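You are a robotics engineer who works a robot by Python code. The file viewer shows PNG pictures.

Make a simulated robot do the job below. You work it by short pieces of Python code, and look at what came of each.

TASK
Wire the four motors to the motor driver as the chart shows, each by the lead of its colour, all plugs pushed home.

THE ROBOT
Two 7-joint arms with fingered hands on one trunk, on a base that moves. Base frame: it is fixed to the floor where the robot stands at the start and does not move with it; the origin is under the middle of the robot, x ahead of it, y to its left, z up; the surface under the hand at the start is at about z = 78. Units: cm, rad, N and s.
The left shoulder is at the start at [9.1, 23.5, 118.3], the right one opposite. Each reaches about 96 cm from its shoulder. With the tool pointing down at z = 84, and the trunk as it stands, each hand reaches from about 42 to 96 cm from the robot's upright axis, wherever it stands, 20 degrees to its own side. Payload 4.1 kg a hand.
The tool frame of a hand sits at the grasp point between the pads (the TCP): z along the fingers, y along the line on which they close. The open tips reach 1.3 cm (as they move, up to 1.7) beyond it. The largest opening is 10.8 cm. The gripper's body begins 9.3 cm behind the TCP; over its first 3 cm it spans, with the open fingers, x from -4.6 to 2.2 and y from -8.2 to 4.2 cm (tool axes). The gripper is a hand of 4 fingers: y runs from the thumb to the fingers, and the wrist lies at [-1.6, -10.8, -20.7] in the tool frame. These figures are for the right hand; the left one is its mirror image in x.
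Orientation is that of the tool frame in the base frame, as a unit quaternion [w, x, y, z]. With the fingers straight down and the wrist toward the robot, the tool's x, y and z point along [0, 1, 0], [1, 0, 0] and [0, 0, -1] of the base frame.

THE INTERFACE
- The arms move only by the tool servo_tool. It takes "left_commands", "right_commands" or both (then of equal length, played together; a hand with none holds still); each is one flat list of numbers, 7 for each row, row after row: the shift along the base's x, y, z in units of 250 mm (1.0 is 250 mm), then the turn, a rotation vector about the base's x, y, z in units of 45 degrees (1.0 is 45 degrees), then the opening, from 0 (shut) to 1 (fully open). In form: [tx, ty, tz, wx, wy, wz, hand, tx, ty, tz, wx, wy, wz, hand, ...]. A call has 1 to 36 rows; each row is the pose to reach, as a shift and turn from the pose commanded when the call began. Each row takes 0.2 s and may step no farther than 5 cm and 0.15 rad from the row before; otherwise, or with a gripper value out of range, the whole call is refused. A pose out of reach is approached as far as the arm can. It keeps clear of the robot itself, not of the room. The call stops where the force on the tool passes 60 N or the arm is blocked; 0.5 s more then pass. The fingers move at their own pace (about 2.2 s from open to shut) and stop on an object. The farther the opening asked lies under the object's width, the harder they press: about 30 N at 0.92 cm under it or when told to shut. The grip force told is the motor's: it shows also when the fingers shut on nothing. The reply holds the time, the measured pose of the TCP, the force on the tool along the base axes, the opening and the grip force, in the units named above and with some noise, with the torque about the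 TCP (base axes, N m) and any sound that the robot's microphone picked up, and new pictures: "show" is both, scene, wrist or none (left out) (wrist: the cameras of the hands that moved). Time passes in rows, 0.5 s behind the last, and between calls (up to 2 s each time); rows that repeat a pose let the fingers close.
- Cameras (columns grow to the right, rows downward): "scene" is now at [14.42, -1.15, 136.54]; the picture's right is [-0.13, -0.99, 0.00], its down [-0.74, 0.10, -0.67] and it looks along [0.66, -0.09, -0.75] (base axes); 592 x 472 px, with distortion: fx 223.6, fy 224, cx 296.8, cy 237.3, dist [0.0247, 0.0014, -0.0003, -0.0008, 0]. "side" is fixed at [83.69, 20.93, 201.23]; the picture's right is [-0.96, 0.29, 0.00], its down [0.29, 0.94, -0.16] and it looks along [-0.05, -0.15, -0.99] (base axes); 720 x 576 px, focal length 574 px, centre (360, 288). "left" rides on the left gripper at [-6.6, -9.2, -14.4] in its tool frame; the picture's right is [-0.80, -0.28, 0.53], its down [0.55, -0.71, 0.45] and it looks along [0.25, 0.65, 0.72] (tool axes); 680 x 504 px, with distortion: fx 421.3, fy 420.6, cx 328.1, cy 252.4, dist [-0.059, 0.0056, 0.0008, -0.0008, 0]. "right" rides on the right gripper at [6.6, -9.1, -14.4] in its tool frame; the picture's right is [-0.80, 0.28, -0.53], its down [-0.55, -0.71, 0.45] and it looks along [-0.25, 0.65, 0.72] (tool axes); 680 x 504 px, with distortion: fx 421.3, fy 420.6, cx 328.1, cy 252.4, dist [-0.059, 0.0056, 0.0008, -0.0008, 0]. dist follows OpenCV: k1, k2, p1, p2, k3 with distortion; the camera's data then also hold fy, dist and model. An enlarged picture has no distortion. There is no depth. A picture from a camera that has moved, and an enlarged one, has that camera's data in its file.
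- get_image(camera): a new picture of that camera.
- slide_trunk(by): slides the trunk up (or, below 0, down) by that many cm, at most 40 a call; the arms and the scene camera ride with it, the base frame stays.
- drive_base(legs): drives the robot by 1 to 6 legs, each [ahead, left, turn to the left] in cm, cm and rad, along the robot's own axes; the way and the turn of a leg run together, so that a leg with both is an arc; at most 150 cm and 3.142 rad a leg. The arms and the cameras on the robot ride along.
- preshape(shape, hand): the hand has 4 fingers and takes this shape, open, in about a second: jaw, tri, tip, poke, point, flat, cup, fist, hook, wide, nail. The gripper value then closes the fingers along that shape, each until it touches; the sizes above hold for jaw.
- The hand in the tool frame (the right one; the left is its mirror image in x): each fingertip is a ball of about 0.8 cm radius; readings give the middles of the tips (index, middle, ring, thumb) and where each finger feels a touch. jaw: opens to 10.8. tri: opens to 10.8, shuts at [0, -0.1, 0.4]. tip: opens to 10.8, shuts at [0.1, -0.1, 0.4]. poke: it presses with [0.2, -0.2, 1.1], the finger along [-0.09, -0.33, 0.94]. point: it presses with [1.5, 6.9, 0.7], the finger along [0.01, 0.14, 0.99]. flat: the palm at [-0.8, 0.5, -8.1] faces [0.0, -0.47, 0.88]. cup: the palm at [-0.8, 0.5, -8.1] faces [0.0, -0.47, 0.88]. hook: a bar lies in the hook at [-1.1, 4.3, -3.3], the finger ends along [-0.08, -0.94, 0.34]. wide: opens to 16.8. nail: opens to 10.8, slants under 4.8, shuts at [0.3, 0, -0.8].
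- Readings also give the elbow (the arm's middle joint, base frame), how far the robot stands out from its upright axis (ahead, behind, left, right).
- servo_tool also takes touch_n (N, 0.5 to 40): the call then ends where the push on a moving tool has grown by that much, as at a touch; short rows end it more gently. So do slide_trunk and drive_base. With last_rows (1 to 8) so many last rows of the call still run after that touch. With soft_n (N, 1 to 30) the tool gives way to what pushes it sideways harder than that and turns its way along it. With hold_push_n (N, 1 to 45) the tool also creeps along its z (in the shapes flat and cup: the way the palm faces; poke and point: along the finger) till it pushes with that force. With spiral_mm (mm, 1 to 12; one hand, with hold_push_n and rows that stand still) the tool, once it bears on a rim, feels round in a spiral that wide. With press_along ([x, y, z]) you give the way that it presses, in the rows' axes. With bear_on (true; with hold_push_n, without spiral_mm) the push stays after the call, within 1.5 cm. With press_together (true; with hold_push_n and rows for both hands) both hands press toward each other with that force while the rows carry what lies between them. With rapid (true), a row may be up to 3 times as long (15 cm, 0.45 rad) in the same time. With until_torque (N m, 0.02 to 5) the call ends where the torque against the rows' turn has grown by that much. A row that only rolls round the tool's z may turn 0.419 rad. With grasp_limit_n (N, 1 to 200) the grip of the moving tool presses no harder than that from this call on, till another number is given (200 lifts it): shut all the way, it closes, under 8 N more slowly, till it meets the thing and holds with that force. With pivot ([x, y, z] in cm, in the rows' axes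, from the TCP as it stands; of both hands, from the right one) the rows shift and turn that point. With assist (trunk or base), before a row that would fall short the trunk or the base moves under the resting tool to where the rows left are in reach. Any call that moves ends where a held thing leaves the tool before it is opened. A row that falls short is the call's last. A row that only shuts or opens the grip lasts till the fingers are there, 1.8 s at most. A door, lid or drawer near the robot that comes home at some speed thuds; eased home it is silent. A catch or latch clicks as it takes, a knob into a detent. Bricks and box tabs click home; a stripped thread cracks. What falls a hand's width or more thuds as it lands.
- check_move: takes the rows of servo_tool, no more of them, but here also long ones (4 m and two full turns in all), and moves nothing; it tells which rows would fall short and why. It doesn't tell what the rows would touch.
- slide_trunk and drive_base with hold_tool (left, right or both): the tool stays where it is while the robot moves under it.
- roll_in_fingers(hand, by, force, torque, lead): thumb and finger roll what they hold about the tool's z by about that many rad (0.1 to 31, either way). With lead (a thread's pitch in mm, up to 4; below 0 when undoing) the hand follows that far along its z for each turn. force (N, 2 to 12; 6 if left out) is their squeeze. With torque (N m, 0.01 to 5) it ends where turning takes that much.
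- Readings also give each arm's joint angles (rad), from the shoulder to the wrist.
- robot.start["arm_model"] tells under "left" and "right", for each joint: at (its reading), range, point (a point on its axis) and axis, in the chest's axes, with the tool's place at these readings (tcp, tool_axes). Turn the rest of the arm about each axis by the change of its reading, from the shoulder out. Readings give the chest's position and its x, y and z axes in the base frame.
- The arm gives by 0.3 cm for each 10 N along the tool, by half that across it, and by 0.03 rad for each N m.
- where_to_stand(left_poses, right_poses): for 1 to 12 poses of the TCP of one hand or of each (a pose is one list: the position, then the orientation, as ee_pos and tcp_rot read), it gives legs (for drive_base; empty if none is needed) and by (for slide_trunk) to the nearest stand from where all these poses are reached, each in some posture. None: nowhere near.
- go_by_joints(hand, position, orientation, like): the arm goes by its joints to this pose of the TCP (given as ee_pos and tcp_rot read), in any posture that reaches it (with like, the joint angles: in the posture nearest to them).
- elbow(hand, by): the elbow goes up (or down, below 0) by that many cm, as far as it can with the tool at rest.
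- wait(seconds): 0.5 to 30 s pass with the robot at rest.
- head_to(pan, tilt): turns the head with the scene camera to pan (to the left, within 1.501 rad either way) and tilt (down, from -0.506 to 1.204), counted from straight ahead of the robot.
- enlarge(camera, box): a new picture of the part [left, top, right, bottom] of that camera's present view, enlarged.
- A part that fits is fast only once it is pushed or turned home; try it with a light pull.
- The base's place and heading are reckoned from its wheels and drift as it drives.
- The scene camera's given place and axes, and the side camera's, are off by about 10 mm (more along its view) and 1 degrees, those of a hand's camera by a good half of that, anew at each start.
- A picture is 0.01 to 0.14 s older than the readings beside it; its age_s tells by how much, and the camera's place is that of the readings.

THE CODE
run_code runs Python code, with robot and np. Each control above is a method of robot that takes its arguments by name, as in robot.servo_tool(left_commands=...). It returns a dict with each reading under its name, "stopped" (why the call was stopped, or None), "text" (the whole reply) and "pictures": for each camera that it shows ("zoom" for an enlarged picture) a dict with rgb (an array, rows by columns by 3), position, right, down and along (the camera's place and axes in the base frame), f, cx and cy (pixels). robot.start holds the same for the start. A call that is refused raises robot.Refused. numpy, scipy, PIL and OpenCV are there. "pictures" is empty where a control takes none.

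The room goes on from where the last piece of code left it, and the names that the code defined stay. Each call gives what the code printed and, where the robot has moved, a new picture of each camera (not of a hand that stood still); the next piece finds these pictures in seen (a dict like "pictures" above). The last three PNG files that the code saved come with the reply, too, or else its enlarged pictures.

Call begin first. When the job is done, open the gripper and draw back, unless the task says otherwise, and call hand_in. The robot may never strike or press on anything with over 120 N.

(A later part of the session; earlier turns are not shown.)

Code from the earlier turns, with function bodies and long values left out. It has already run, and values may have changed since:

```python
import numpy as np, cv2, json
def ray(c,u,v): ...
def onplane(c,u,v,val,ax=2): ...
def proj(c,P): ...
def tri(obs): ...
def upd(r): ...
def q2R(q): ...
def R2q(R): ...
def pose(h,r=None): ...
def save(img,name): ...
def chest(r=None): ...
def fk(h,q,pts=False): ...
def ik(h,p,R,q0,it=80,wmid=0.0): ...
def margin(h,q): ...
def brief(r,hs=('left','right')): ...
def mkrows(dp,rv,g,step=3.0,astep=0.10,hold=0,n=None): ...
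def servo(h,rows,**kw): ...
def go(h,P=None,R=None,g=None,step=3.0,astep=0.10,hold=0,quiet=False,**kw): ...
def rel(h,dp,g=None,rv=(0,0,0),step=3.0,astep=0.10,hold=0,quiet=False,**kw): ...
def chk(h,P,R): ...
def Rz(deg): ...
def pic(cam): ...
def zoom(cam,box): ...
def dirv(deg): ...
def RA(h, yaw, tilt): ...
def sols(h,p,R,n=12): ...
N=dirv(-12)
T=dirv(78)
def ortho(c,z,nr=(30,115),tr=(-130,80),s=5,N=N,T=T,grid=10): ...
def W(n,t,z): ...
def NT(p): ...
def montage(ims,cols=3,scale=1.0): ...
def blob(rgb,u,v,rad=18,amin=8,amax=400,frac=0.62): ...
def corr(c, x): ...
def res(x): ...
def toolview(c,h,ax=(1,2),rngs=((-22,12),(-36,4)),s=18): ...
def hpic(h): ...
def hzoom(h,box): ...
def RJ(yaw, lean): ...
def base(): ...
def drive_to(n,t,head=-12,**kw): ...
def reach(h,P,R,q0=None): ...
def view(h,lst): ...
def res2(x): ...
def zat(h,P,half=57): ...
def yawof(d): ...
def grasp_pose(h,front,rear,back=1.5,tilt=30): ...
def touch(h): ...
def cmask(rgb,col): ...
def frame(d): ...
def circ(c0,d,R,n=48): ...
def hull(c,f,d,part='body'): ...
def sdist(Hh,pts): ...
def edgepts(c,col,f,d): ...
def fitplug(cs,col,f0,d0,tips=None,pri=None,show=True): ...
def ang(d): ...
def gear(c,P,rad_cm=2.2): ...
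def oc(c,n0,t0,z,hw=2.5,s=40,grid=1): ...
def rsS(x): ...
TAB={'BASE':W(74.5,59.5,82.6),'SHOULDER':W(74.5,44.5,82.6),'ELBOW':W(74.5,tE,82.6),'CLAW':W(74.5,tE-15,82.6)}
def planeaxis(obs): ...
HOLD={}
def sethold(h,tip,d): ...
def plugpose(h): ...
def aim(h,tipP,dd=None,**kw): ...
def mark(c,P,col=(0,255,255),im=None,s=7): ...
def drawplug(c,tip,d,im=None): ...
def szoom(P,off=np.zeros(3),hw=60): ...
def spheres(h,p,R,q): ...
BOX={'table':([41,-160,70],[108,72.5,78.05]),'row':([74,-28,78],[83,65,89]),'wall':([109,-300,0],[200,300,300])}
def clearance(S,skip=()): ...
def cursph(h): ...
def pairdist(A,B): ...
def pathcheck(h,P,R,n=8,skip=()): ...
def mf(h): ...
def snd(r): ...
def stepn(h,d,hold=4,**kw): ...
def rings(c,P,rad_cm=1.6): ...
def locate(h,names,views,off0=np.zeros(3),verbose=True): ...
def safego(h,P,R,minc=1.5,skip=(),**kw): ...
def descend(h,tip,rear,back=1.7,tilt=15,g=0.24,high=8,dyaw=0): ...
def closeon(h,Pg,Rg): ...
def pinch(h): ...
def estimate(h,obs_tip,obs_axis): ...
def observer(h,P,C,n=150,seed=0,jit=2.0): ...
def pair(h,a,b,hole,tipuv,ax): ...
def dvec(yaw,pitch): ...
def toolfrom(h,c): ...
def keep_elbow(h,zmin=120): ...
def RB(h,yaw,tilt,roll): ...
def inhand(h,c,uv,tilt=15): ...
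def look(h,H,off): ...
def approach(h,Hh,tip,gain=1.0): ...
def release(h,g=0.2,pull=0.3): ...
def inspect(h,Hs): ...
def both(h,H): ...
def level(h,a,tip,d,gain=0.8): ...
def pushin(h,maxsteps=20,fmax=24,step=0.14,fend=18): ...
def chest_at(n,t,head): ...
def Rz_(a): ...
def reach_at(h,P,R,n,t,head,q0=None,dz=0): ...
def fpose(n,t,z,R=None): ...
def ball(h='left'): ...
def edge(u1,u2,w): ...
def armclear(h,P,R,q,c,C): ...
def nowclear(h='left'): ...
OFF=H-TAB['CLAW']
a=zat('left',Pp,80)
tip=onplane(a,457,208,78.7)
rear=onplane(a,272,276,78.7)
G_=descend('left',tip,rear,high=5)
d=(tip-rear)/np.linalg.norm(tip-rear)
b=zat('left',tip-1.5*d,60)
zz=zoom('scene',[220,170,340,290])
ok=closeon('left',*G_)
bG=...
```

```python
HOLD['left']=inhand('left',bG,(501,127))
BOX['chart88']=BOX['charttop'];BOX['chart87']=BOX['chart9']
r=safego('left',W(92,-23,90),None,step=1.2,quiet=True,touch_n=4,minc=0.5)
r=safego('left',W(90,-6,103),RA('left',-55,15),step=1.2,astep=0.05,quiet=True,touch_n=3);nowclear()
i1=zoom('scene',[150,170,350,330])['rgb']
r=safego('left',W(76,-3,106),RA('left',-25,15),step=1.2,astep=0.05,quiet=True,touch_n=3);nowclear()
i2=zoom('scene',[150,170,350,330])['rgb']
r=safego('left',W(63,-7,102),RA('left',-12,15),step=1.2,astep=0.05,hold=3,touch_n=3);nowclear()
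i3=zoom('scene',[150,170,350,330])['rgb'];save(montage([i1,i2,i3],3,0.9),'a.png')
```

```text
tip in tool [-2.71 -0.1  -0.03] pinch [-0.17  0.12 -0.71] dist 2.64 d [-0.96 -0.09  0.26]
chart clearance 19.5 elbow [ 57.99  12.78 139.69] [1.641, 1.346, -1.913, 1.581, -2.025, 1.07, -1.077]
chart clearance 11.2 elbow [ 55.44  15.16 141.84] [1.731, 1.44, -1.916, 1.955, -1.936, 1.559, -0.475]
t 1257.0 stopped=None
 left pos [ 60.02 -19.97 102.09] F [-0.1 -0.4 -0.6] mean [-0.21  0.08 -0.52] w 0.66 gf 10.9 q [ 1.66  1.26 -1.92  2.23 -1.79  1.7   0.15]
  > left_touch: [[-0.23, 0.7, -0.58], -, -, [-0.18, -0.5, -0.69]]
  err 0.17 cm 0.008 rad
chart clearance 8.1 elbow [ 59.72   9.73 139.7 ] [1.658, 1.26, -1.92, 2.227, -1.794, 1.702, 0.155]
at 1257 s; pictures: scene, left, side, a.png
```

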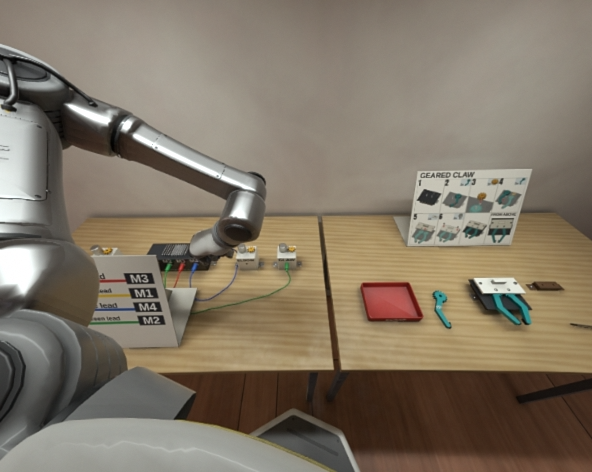

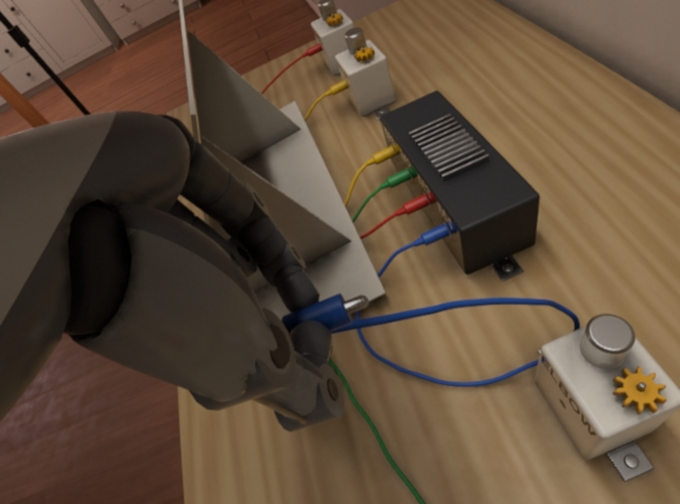

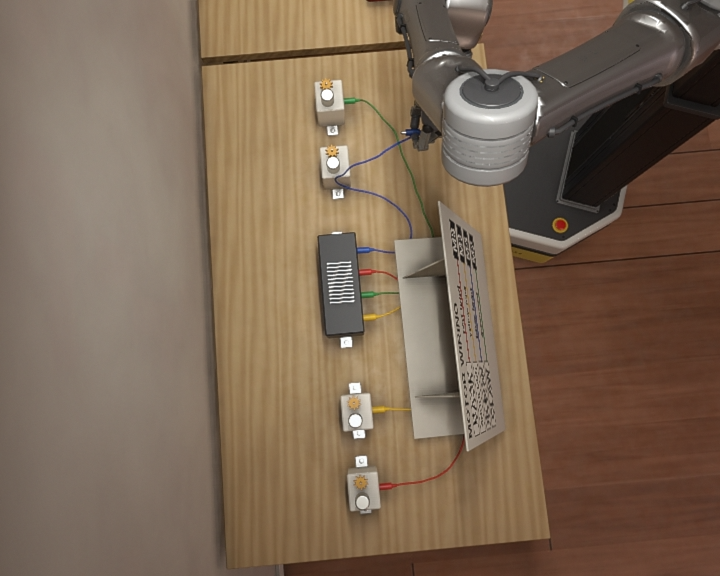

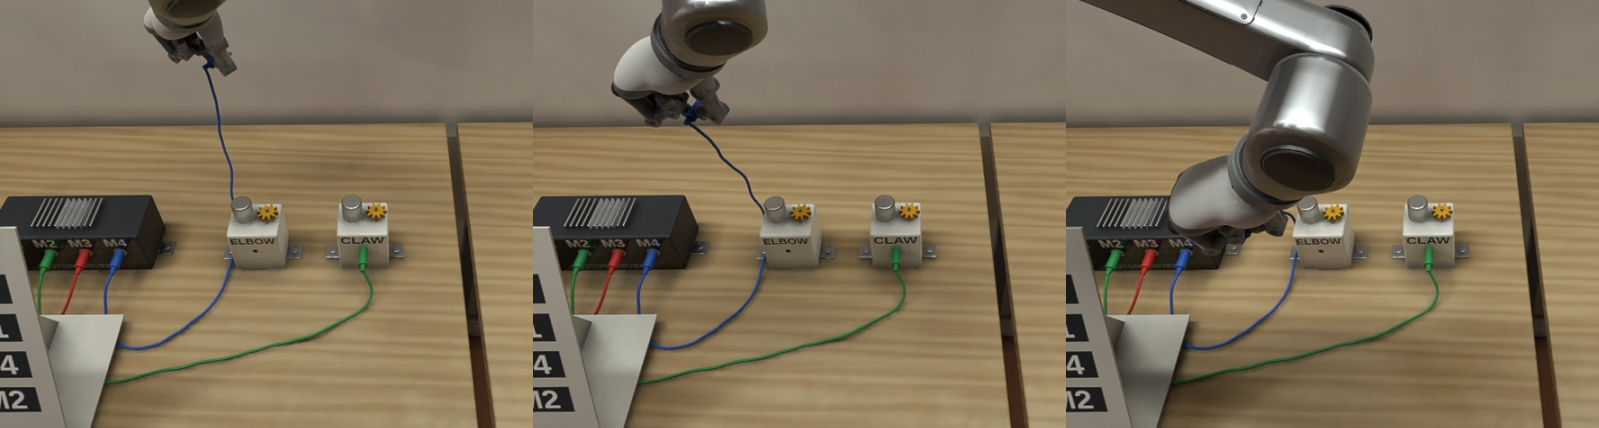

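```python
r=drive_to(5,-24,-14,hold_tool='left');nowclear()
r=safego('left',W(52,-12,100),None,step=1.2,hold=1,touch_n=3,quiet=True);nowclear()
i1=hpic('left')['rgb']
r=safego('left',W(47,-18,90),None,step=1.2,hold=3,touch_n=3);nowclear()
save(i1,'a.png')
```

```text
base [  5.19 -24.1    0.  ] -14.32394487827058 None
chart clearance 8.2 elbow [ 50.67  10.37 138.16] [1.702, 0.777, -1.785, 1.791, -1.772, 1.695, -0.12]
chart clearance 14.1 elbow [ 52.39   4.35 137.15] [1.71, 0.607, -1.815, 2.014, -1.682, 1.717, 0.272]
t 1274.9 stopped=None
 left pos [ 42.26 -27.26  90.18] F [ 0.5 -0.1  0. ] mean [-0.01 -0.14 -0.47] w 0.63 gf 11.6 q [ 1.55  0.32 -1.86  1.88 -1.76  1.71  0.46]
  > left_touch: [[-0.18, 0.65, -0.65], -, -, [-0.03, -0.54, -0.74]]
  err 0.22 cm 0.000 rad
chart clearance 17.7 elbow [ 53.25  -4.17 127.67] [1.548, 0.321, -1.861, 1.88, -1.758, 1.705, 0.459]
at 1275 s; pictures: scene, right, left, side, a.png
```

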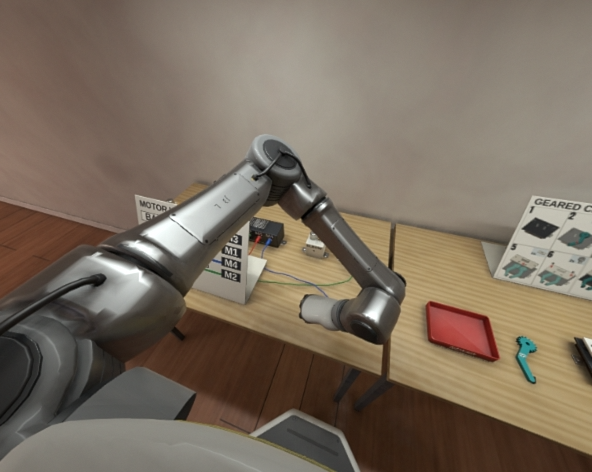

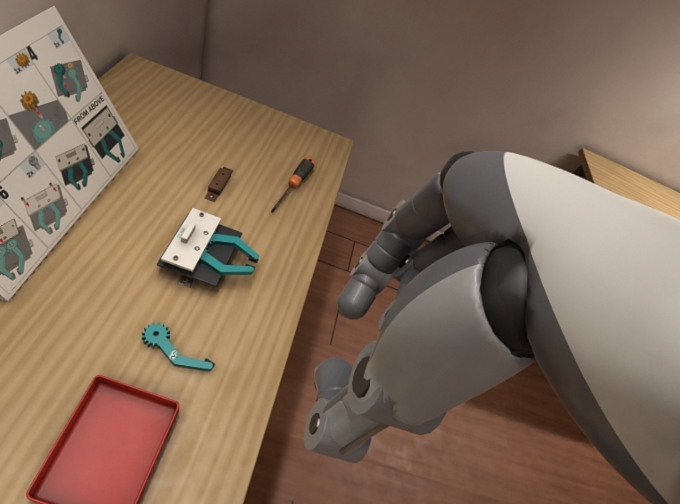

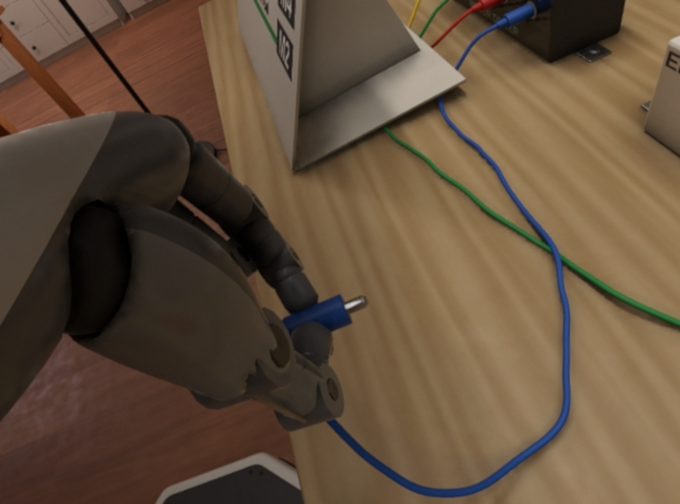

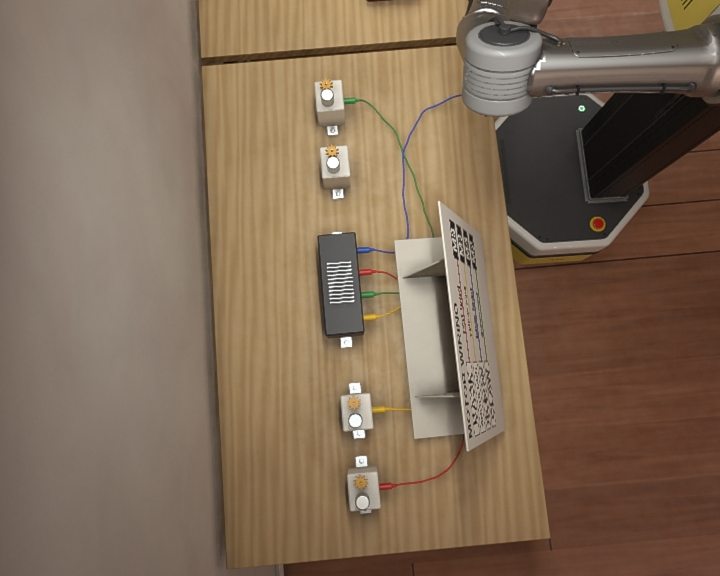

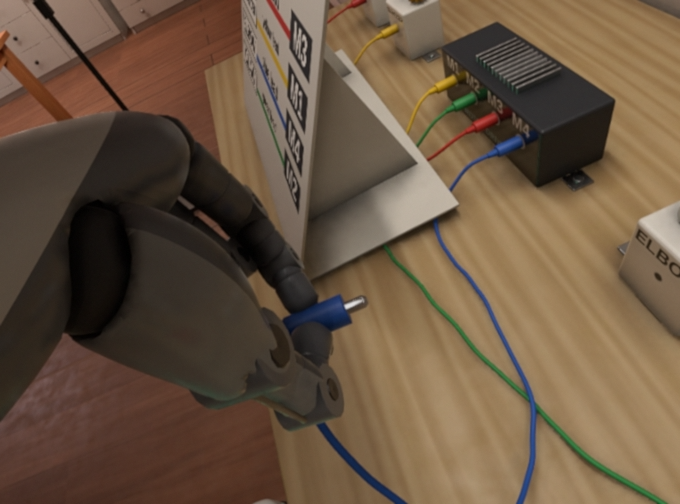

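```python
DV=[]
for P in [(58,-13,88),(62,-7.5,87),(63,-12.5,86),(65,-9.5,84.5)]:
    r=safego('left',W(*P),None,step=1.0,hold=4,touch_n=3,quiet=True);DV.append(hpic('left'));print(mf('left'));nowclear()
loc,obs=locate('left',['ELBOW'],DV,OFF)
Hs=np.array([onplane(o[0],o[1],o[2],82.6) for o in obs['ELBOW']]);print([NT(x) for x in Hs])
H=Hs.mean(0);OFF=H-TAB['ELBOW'];print(NT(H),NT(OFF))
save(montage([mark(c,H) for c in DV],2),'a.png')
```

```text
[-0.06  0.03 -0.17]
chart clearance 14.2 elbow [ 53.36   1.5  128.85] [1.539, 0.469, -1.916, 1.674, -1.847, 1.583, 0.138]
[ 0.22 -0.16  0.11]
chart clearance 8.3 elbow [ 52.8    6.07 129.43] [1.522, 0.586, -1.958, 1.635, -1.904, 1.503, 0.014]
[ 0.17  0.08 -0.03]
chart clearance 13.5 elbow [ 53.31   1.71 127.8 ] [1.513, 0.466, -1.922, 1.511, -1.869, 1.532, -0.007]
[-0.14  0.17  0.33]
chart clearance 10.5 elbow [ 53.1    3.53 126.99] [1.482, 0.504, -1.944, 1.457, -1.904, 1.477, -0.07]
ELBOW [74.98 -9.59 82.48] off [ 0.48 -2.19 -0.12] [0.05 0.04 0.02 0.01]
[array([74.86, -9.64, 82.6 ]), array([74.95, -9.65, 82.6 ]), array([74.94, -9.68, 82.6 ]), array([74.92, -9.65, 82.6 ])]
[74.92 -9.66 82.6 ] [ 0.42 -2.26  0.  ]
at 1292 s; pictures: scene, left, side, a.png
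```

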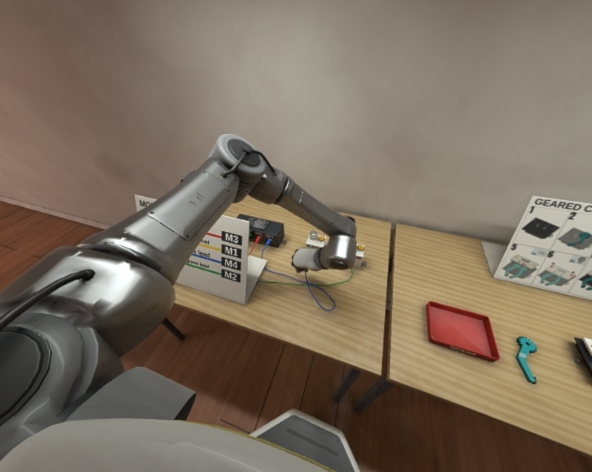

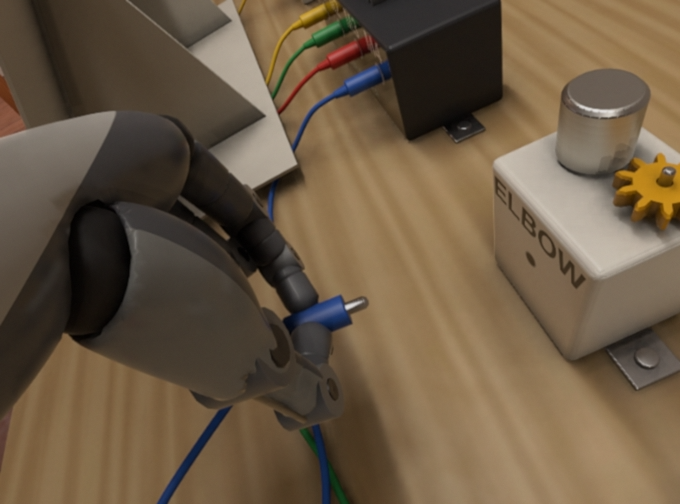

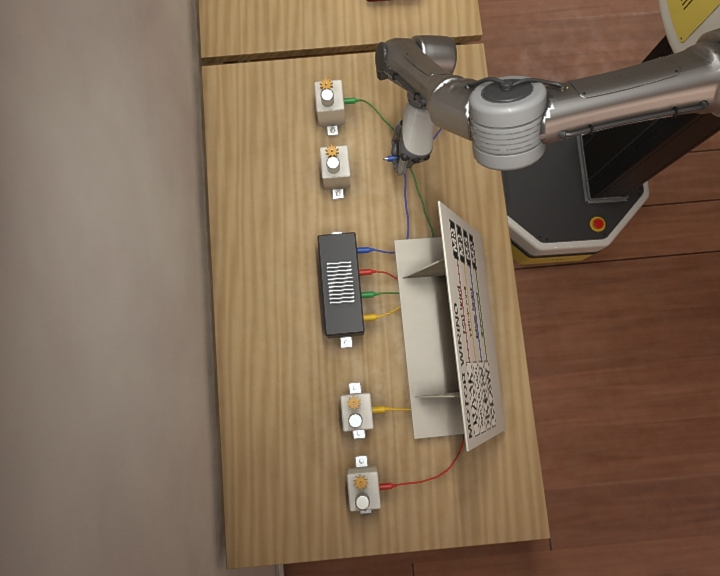

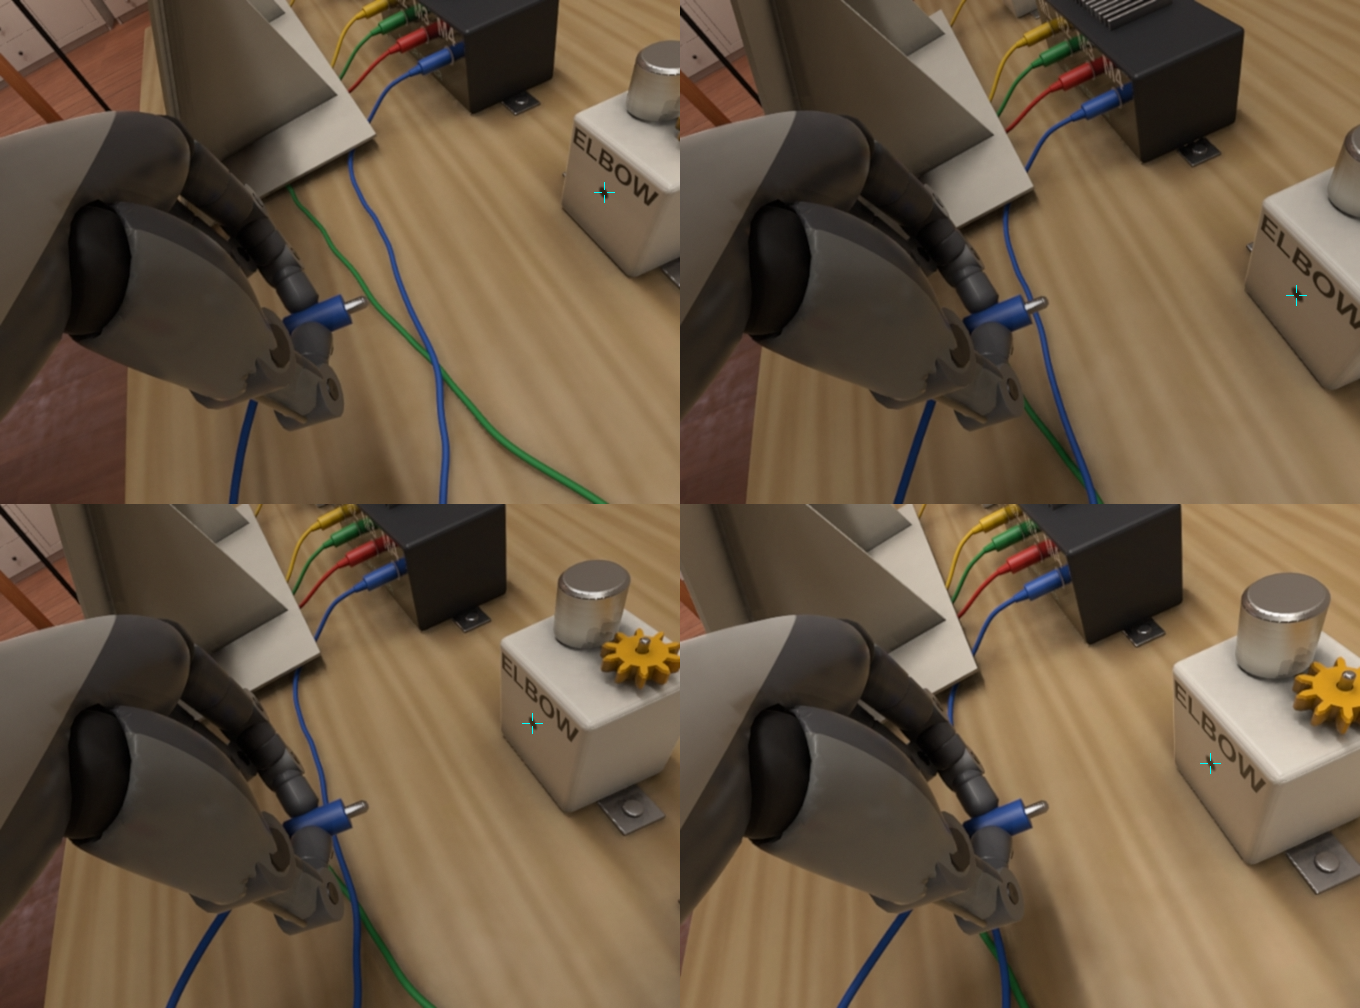

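```python
r=aim('left',H-4.0*N,N,step=0.7,astep=0.03,hold=3,touch_n=4)
a,b=look('left',H,OFF);nowclear()
save(cv2.resize(b['rgb'][230:340,390:530],None,fx=5,fy=5,interpolation=cv2.INTER_CUBIC),'b.png')
```

```text
t 1294.2 stopped=None
 left pos [ 64.83 -23.8   81.97] F [-0.5  0.   1. ] mean [ 0.44 -0.13 -0.13] w 0.63 gf 11.1 q [ 1.43  0.44 -1.93  1.24 -1.88  1.46 -0.13]
  > left_touch: [[-0.19, 0.77, -0.77], -, -, [-0.07, -0.54, -0.66]]
  err 0.12 cm 0.004 rad
model tip-hole [-4.06 -0.08  0.15] (yaw -12.1 pitch 0.2)
chart clearance 10.6 elbow [ 52.96   1.76 124.11] [1.426, 0.438, -1.927, 1.244, -1.878, 1.464, -0.129]
at 1295 s; pictures: scene, left, side, a.png, b.png
```

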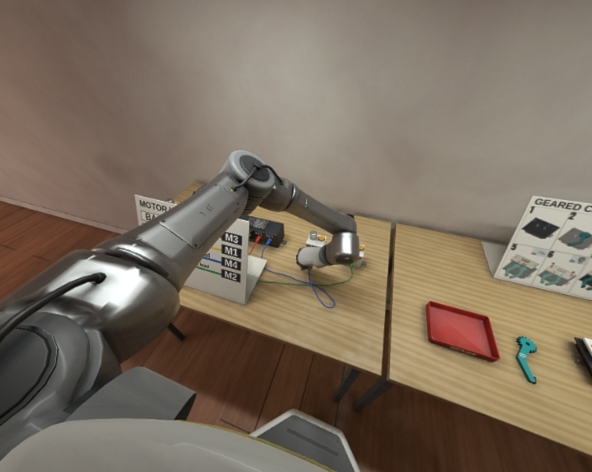

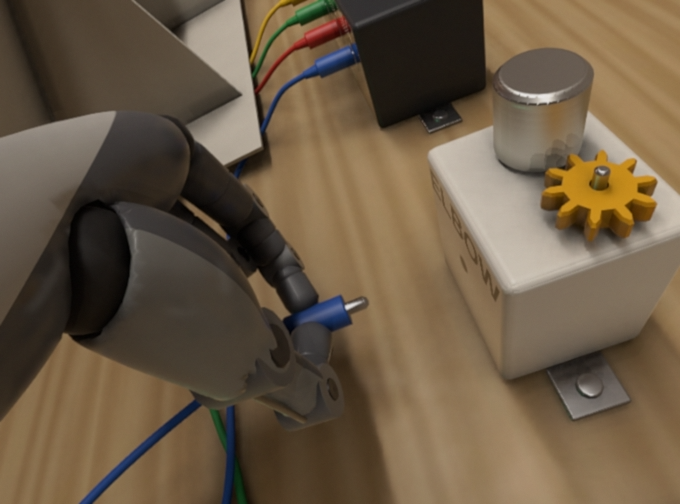

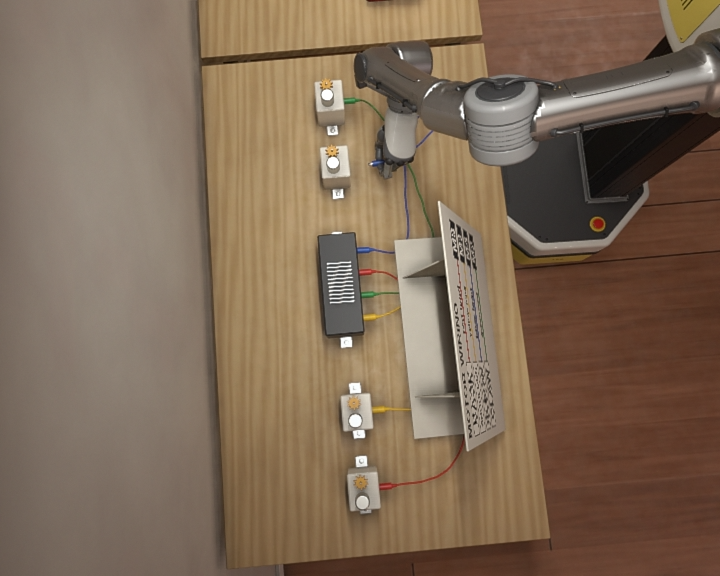

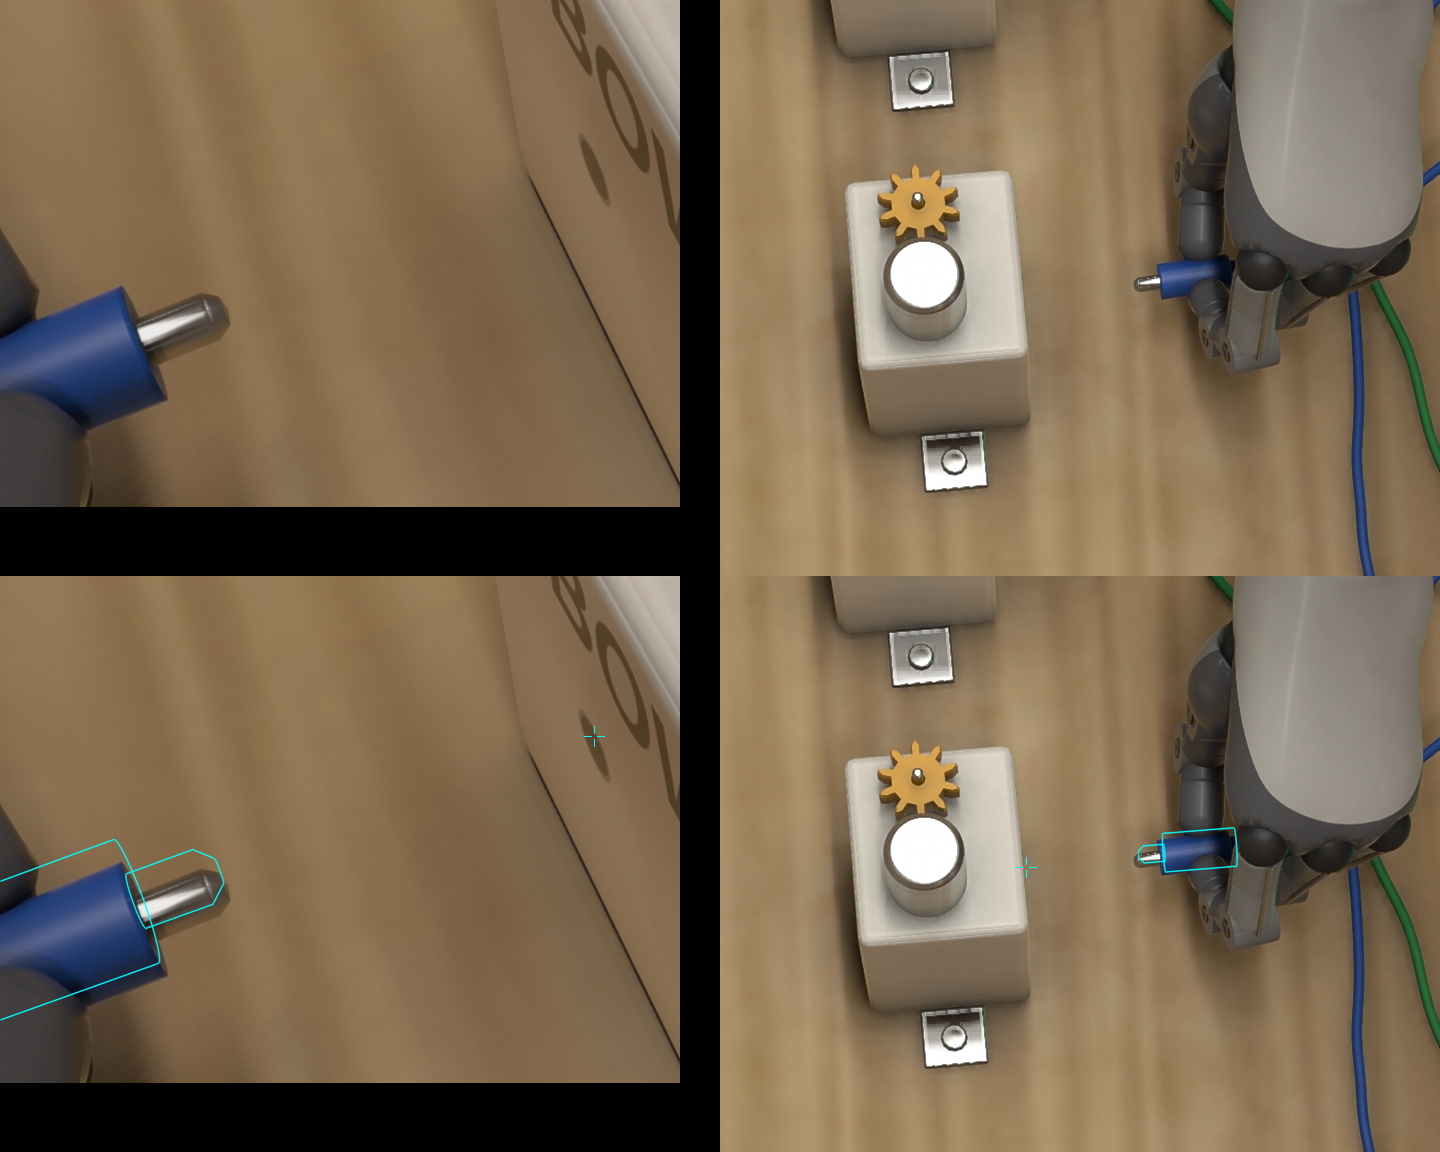

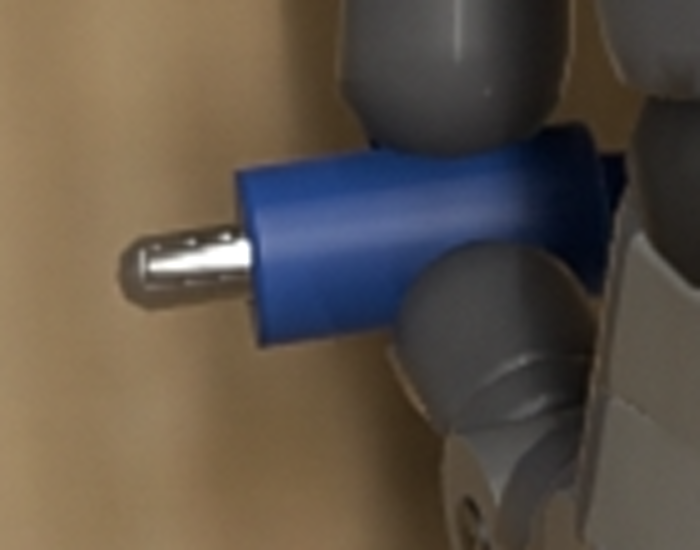

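```python
Hh,tip,d=pair('left',a,b,[(594,170),(302.5,292.5)],[(228,310),(414,285)],[((228,310),(50,378)),((414,285),(510,271.9))])
p,R=toolfrom('left',a);HOLD['left']=(R.T@(tip-p),R.T@d);H=Hh
r=aim('left',H-2.8*N,N,step=0.5,astep=0.03,hold=3,touch_n=4)
a,b=look('left',H,OFF)
```

```text
hole [74.98 -9.68 82.43] [0.07 0.07] tip [70.95 -9.67 82.3 ] [0.07 0.07] tip-hole [-4.03  0.01 -0.12] tool [-2.57 -0.08  0.36] (yaw -9.7 pitch -1.9)
pinch [-0.15  0.13 -0.67] dist 2.64 (yaw -12.0 pitch -8.0)
t 1296.5 stopped=None
 left pos [ 65.87 -23.94  81.89] F [ 0.2 -0.4 -0.5] mean [ 0.13  0.03 -0.47] w 0.52 gf 11.8 q [ 1.43  0.44 -1.94  1.24 -1.92  1.44 -0.13]
  > left_touch: [[-0.29, 0.72, -0.63], -, -, [-0.09, -0.52, -0.64]]
  err 0.18 cm 0.004 rad
model tip-hole [-2.92  0.01  0.05] (yaw -11.7 pitch 0.0)
at 1297 s; pictures: scene, left, side, a.png
```

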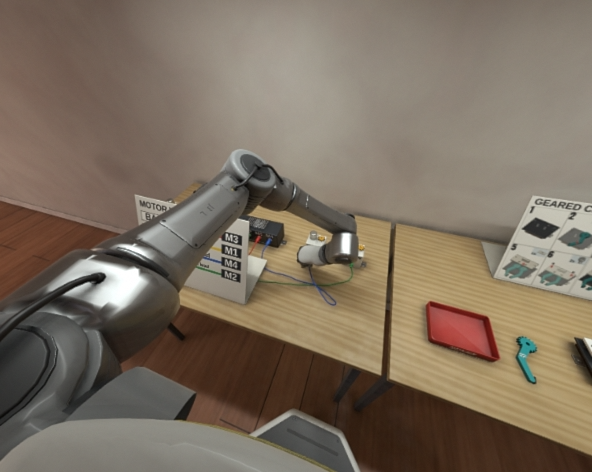

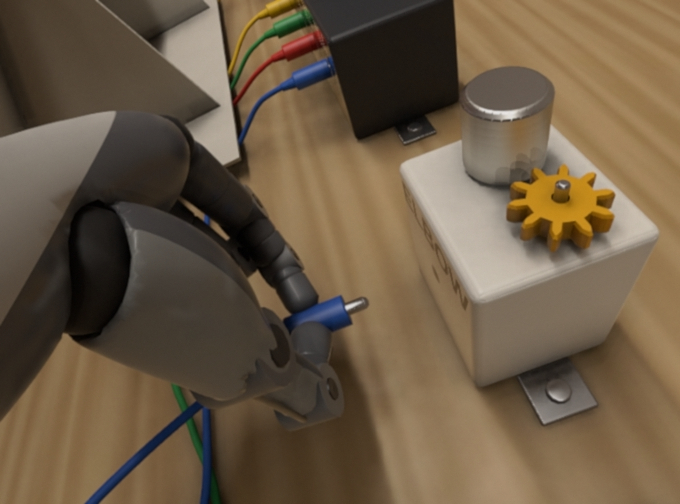

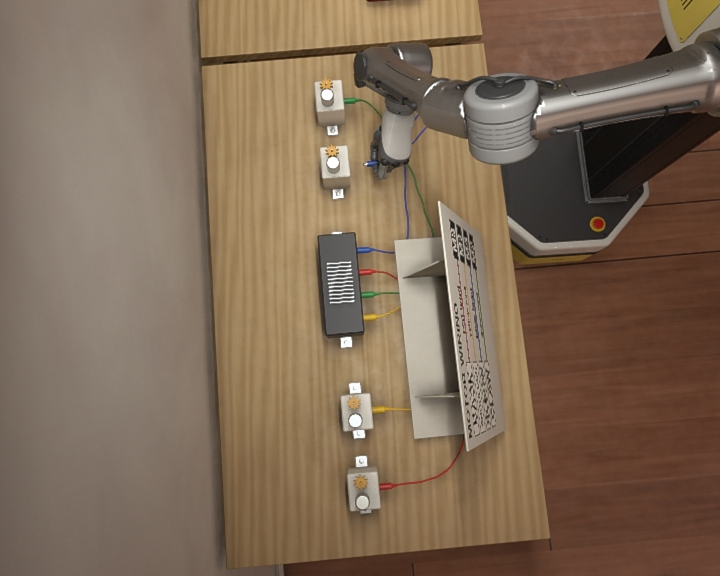

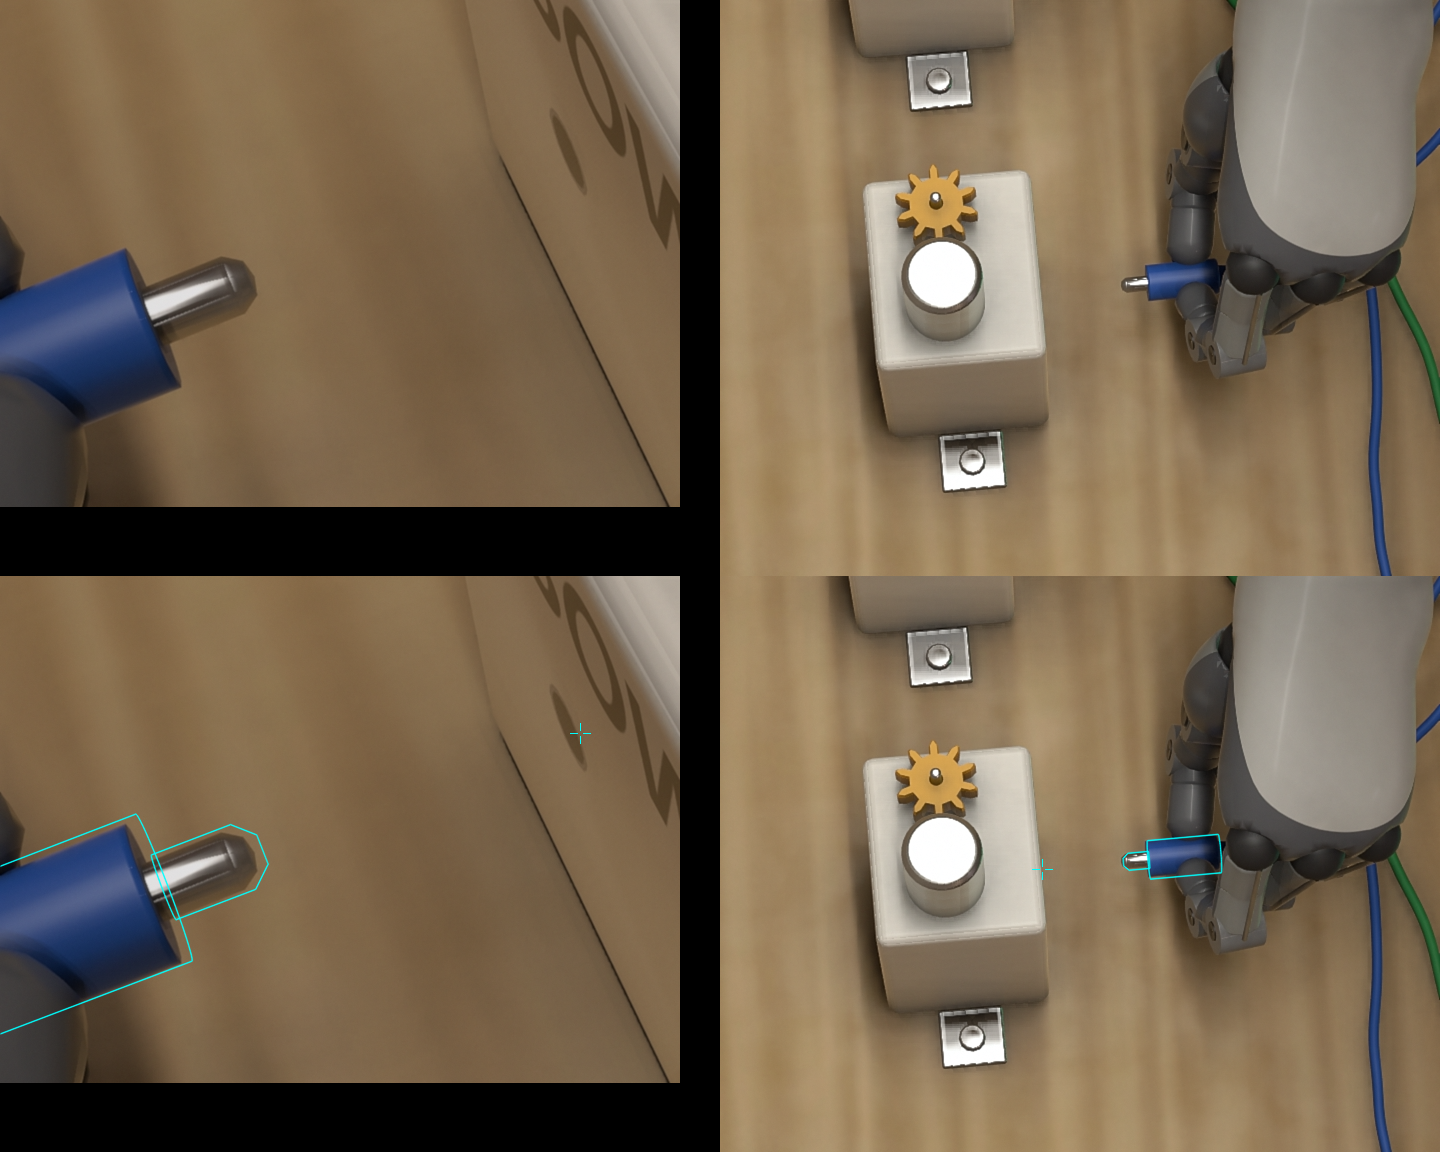

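```python
Hh,tip,d=pair('left',a,b,[(569,152),(320.5,292.5)],[(255,280),(402,286)],[((255,280),(50,359)),((402,286),(498,277.5))])
r=approach('left',Hh,tip)
print(NT(pose('left')[0]))
a,b=look('left',H,OFF);print(mf('left'))
```

```text
hole [74.98 -9.65 82.5 ] [0.08 0.08] tip [72.05 -9.68 82.42] [0.06 0.06] tip-hole [-2.93 -0.03 -0.08] tool [-2.68 -0.08  0.27] (yaw -11.7 pitch 0.3)
pinch [-0.1   0.09 -0.57] dist 2.72 (yaw -13.0 pitch -0.9)
t 1299.3 stopped=None
 left pos [ 68.26 -24.5   82.05] F [ 0.   0.2 -0.1] mean [-0.33  0.04  0.04] w 0.51 gf 11.0 q [ 1.43  0.42 -1.93  1.15 -1.91  1.43 -0.21]
  > left_touch: [[-0.18, 0.69, -0.58], -, -, [-0.03, -0.51, -0.56]]
t 1301.8 stopped=stopped in row 10 (left hand): the force on the tool changed by as much as was asked; the commanded pose now lies on the row's line, as far along as the tool got
 left pos [ 68.96 -24.6   82.17] F [-0.3  0.6 -0.6] w 0.37 gf 18.8 q [ 1.42  0.41 -1.92  1.12 -1.9   1.42 -0.23]
  > left_touch: [[-0.67, 0.78, -0.3], -, -, [-0.2, -0.42, -0.3]]
  > stopped in row 10 (left hand): the force on the tool changed by as much as was asked; the commanded pose now lies on the row's line, as far along as the tool got
[72.57 -9.72 82.17]
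model tip-hole [ 0.35 -0.18  0.37] (yaw -11.8 pitch 0.0)
[-0.98  2.07  0.32]
at 1302 s; pictures: scene, left, side, a.png
```

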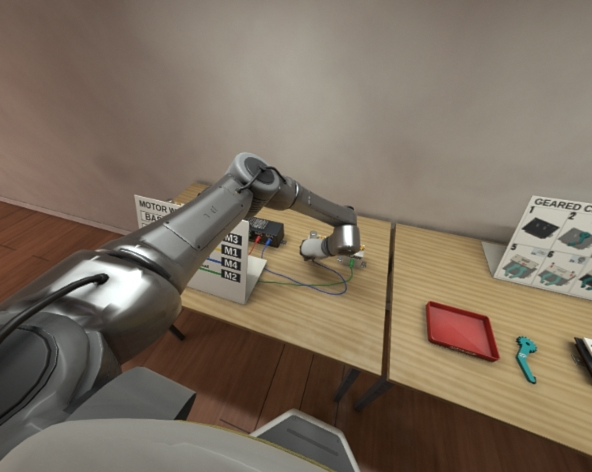

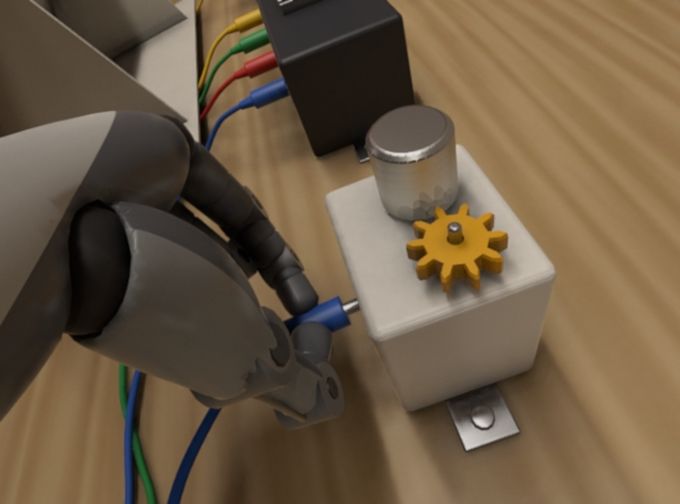

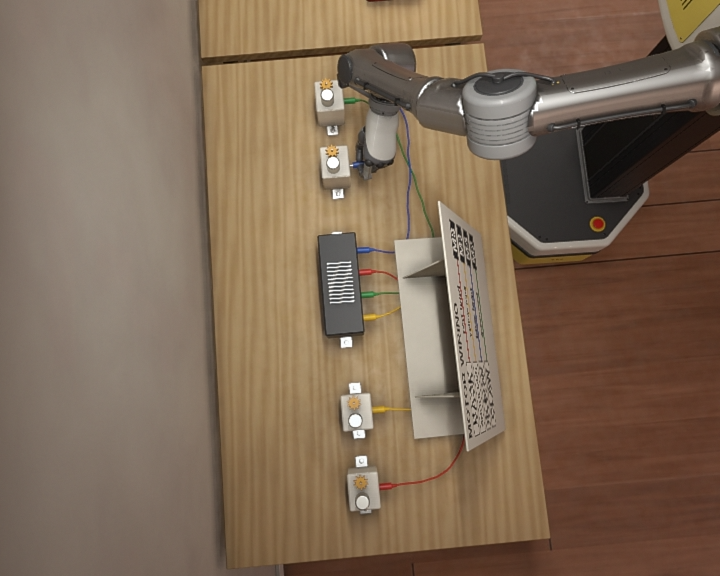

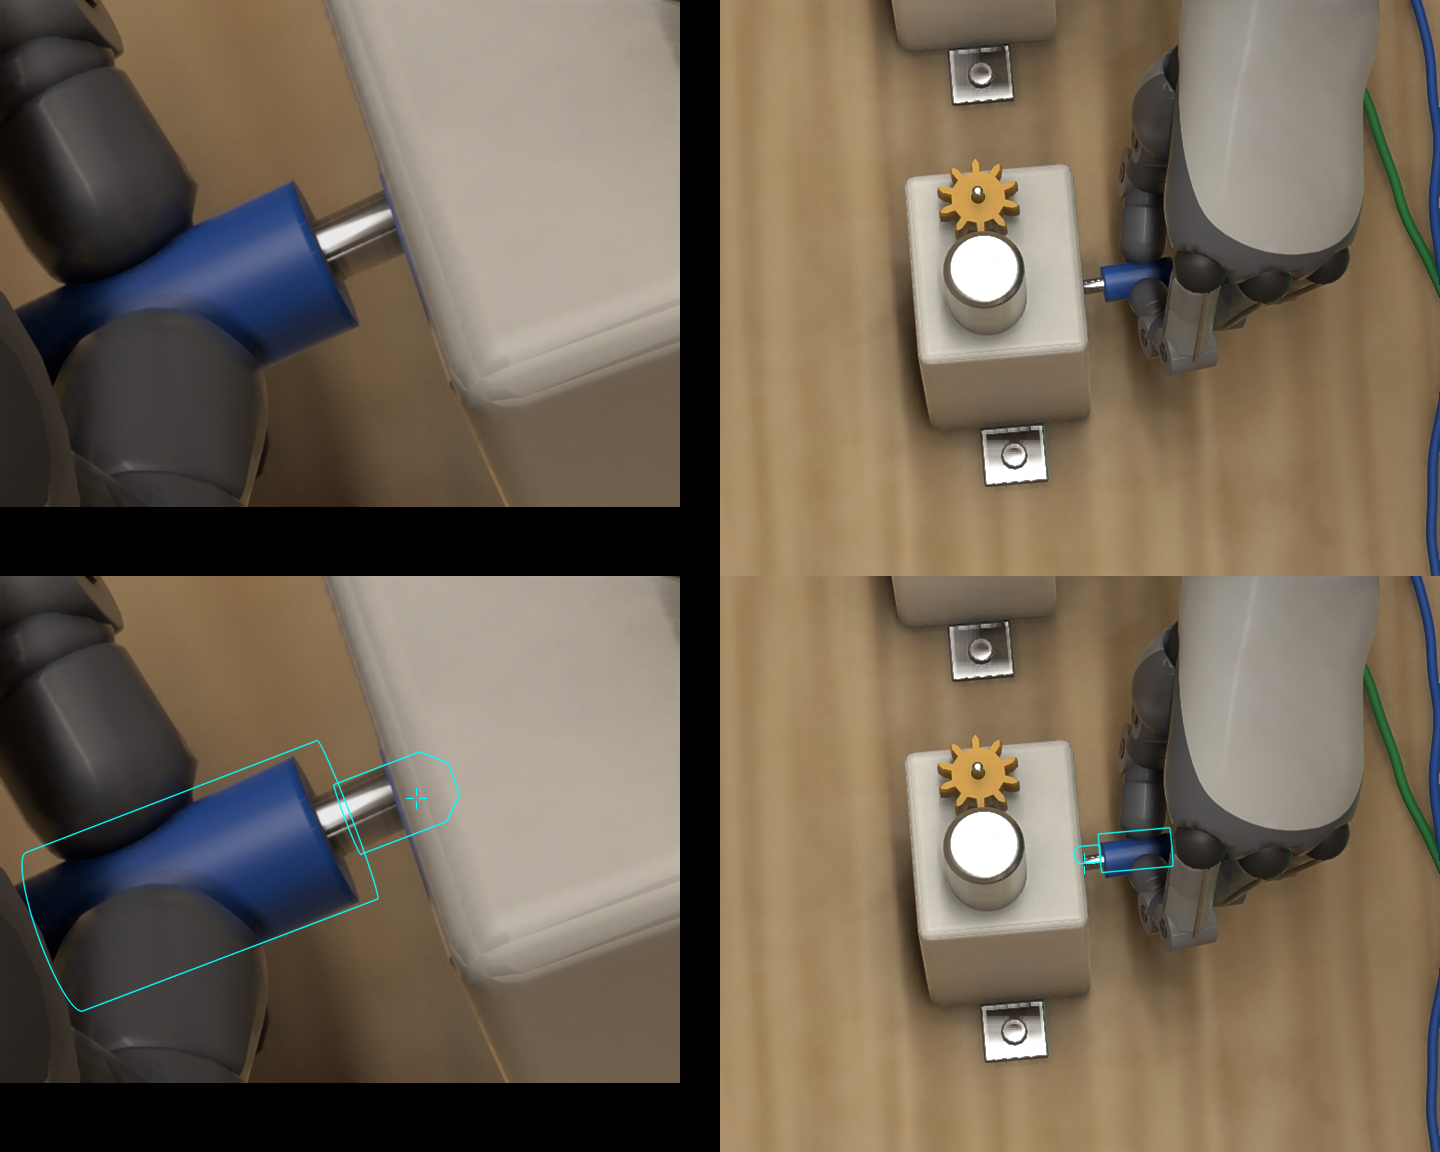

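```python
r=stepn('left',0.09*T)
ok=pushin('left')
a,b=look('left',H,OFF)
```

```text
[72.56 -9.58 82.12] F [-1.1  -1.39  0.73] w 0.47 gf 24.8 left_touch: [[-0.1, 0.65, -0.37], -, -, [-0.07, -0.53, -0.3]] []
[72.72 -9.73 82.12] F [-2.61 -1.04  0.64] w 0.43 gf 25.0 left_touch: [[0.1, 0.72, -0.3], -, -, [0.08, -0.5, -0.31]] []
[72.77 -9.73 82.08] F [-3.98 -0.9   0.81] w 0.43 gf 24.9 left_touch: [[0.09, 0.78, -0.35], -, -, [0.15, -0.42, -0.29]] []
[72.81 -9.72 82.22] F [-4.86 -0.1   0.31] w 0.42 gf 25.3 left_touch: [[0.0, 0.73, -0.35], -, -, [0.13, -0.53, -0.34]] []
[72.93 -9.66 82.11] F [-5.98  0.05  0.67] w 0.42 gf 24.5 left_touch: [[-0.06, 0.72, -0.28], -, -, [0.08, -0.37, -0.29]] []
[73.04 -9.77 82.15] F [-8.35  0.3   0.65] w 0.43 gf 25.3 left_touch: [[-0.04, 0.66, -0.38], -, -, [0.21, -0.39, -0.36]] []
[73.08 -9.79 82.18] F [-9.71  0.34  1.02] w 0.43 gf 24.8 left_touch: [[-0.01, 0.72, -0.45], -, -, [0.1, -0.4, -0.31]] []
[73.34 -9.8  82.34] F [-7.91  0.26  0.36] w 0.43 gf 25.4 left_touch: [[-0.06, 0.65, -0.47], -, -, [0.16, -0.49, -0.28]] []
[73.43 -9.8  82.24] F [-7.76  0.27  0.7 ] w 0.48 gf 25.2 left_touch: [[-0.04, 0.7, -0.37], -, -, [0.14, -0.4, -0.26]] ['heard: snap']
[73.48 -9.81 82.24] F [-9.24  0.45  0.08] w 0.48 gf 25.0 left_touch: [[-0.04, 0.76, -0.43], -, -, [0.14, -0.41, -0.28]] []
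[73.53 -9.7  82.22] F [-13.79   0.95   0.05] w 0.5 gf 25.1 left_touch: [[0.01, 0.7, -0.37], -, -, [0.1, -0.38, -0.37]] []
[73.57 -9.69 82.21] F [-15.23   1.04   0.4 ] w 0.49 gf 24.9 left_touch: [[0.03, 0.69, -0.41], -, -, [0.12, -0.37, -0.32]] []
[73.61 -9.8  82.33] F [-18.39   1.92  -0.68] w 0.46 gf 25.0 left_touch: [[0.02, 0.68, -0.44], -, -, [-0.01, -0.45, -0.34]] []
[73.62 -9.77 82.31] F [-16.42   0.19   0.88] w 0.46 gf 25.2 left_touch: [[-0.04, 0.73, -0.48], -, -, [-0.03, -0.39, -0.36]] []
[73.65 -9.76 82.31] F [-20.67  -0.17   0.73] w 0.46 gf 25.5 left_touch: [[0.03, 0.7, -0.41], -, -, [0.07, -0.39, -0.29]] []
snapped True travel 1.09
model tip-hole [1.49 0.02 0.33] (yaw -11.7 pitch -0.2)
at 1323 s; pictures: scene, left, side, a.png
```

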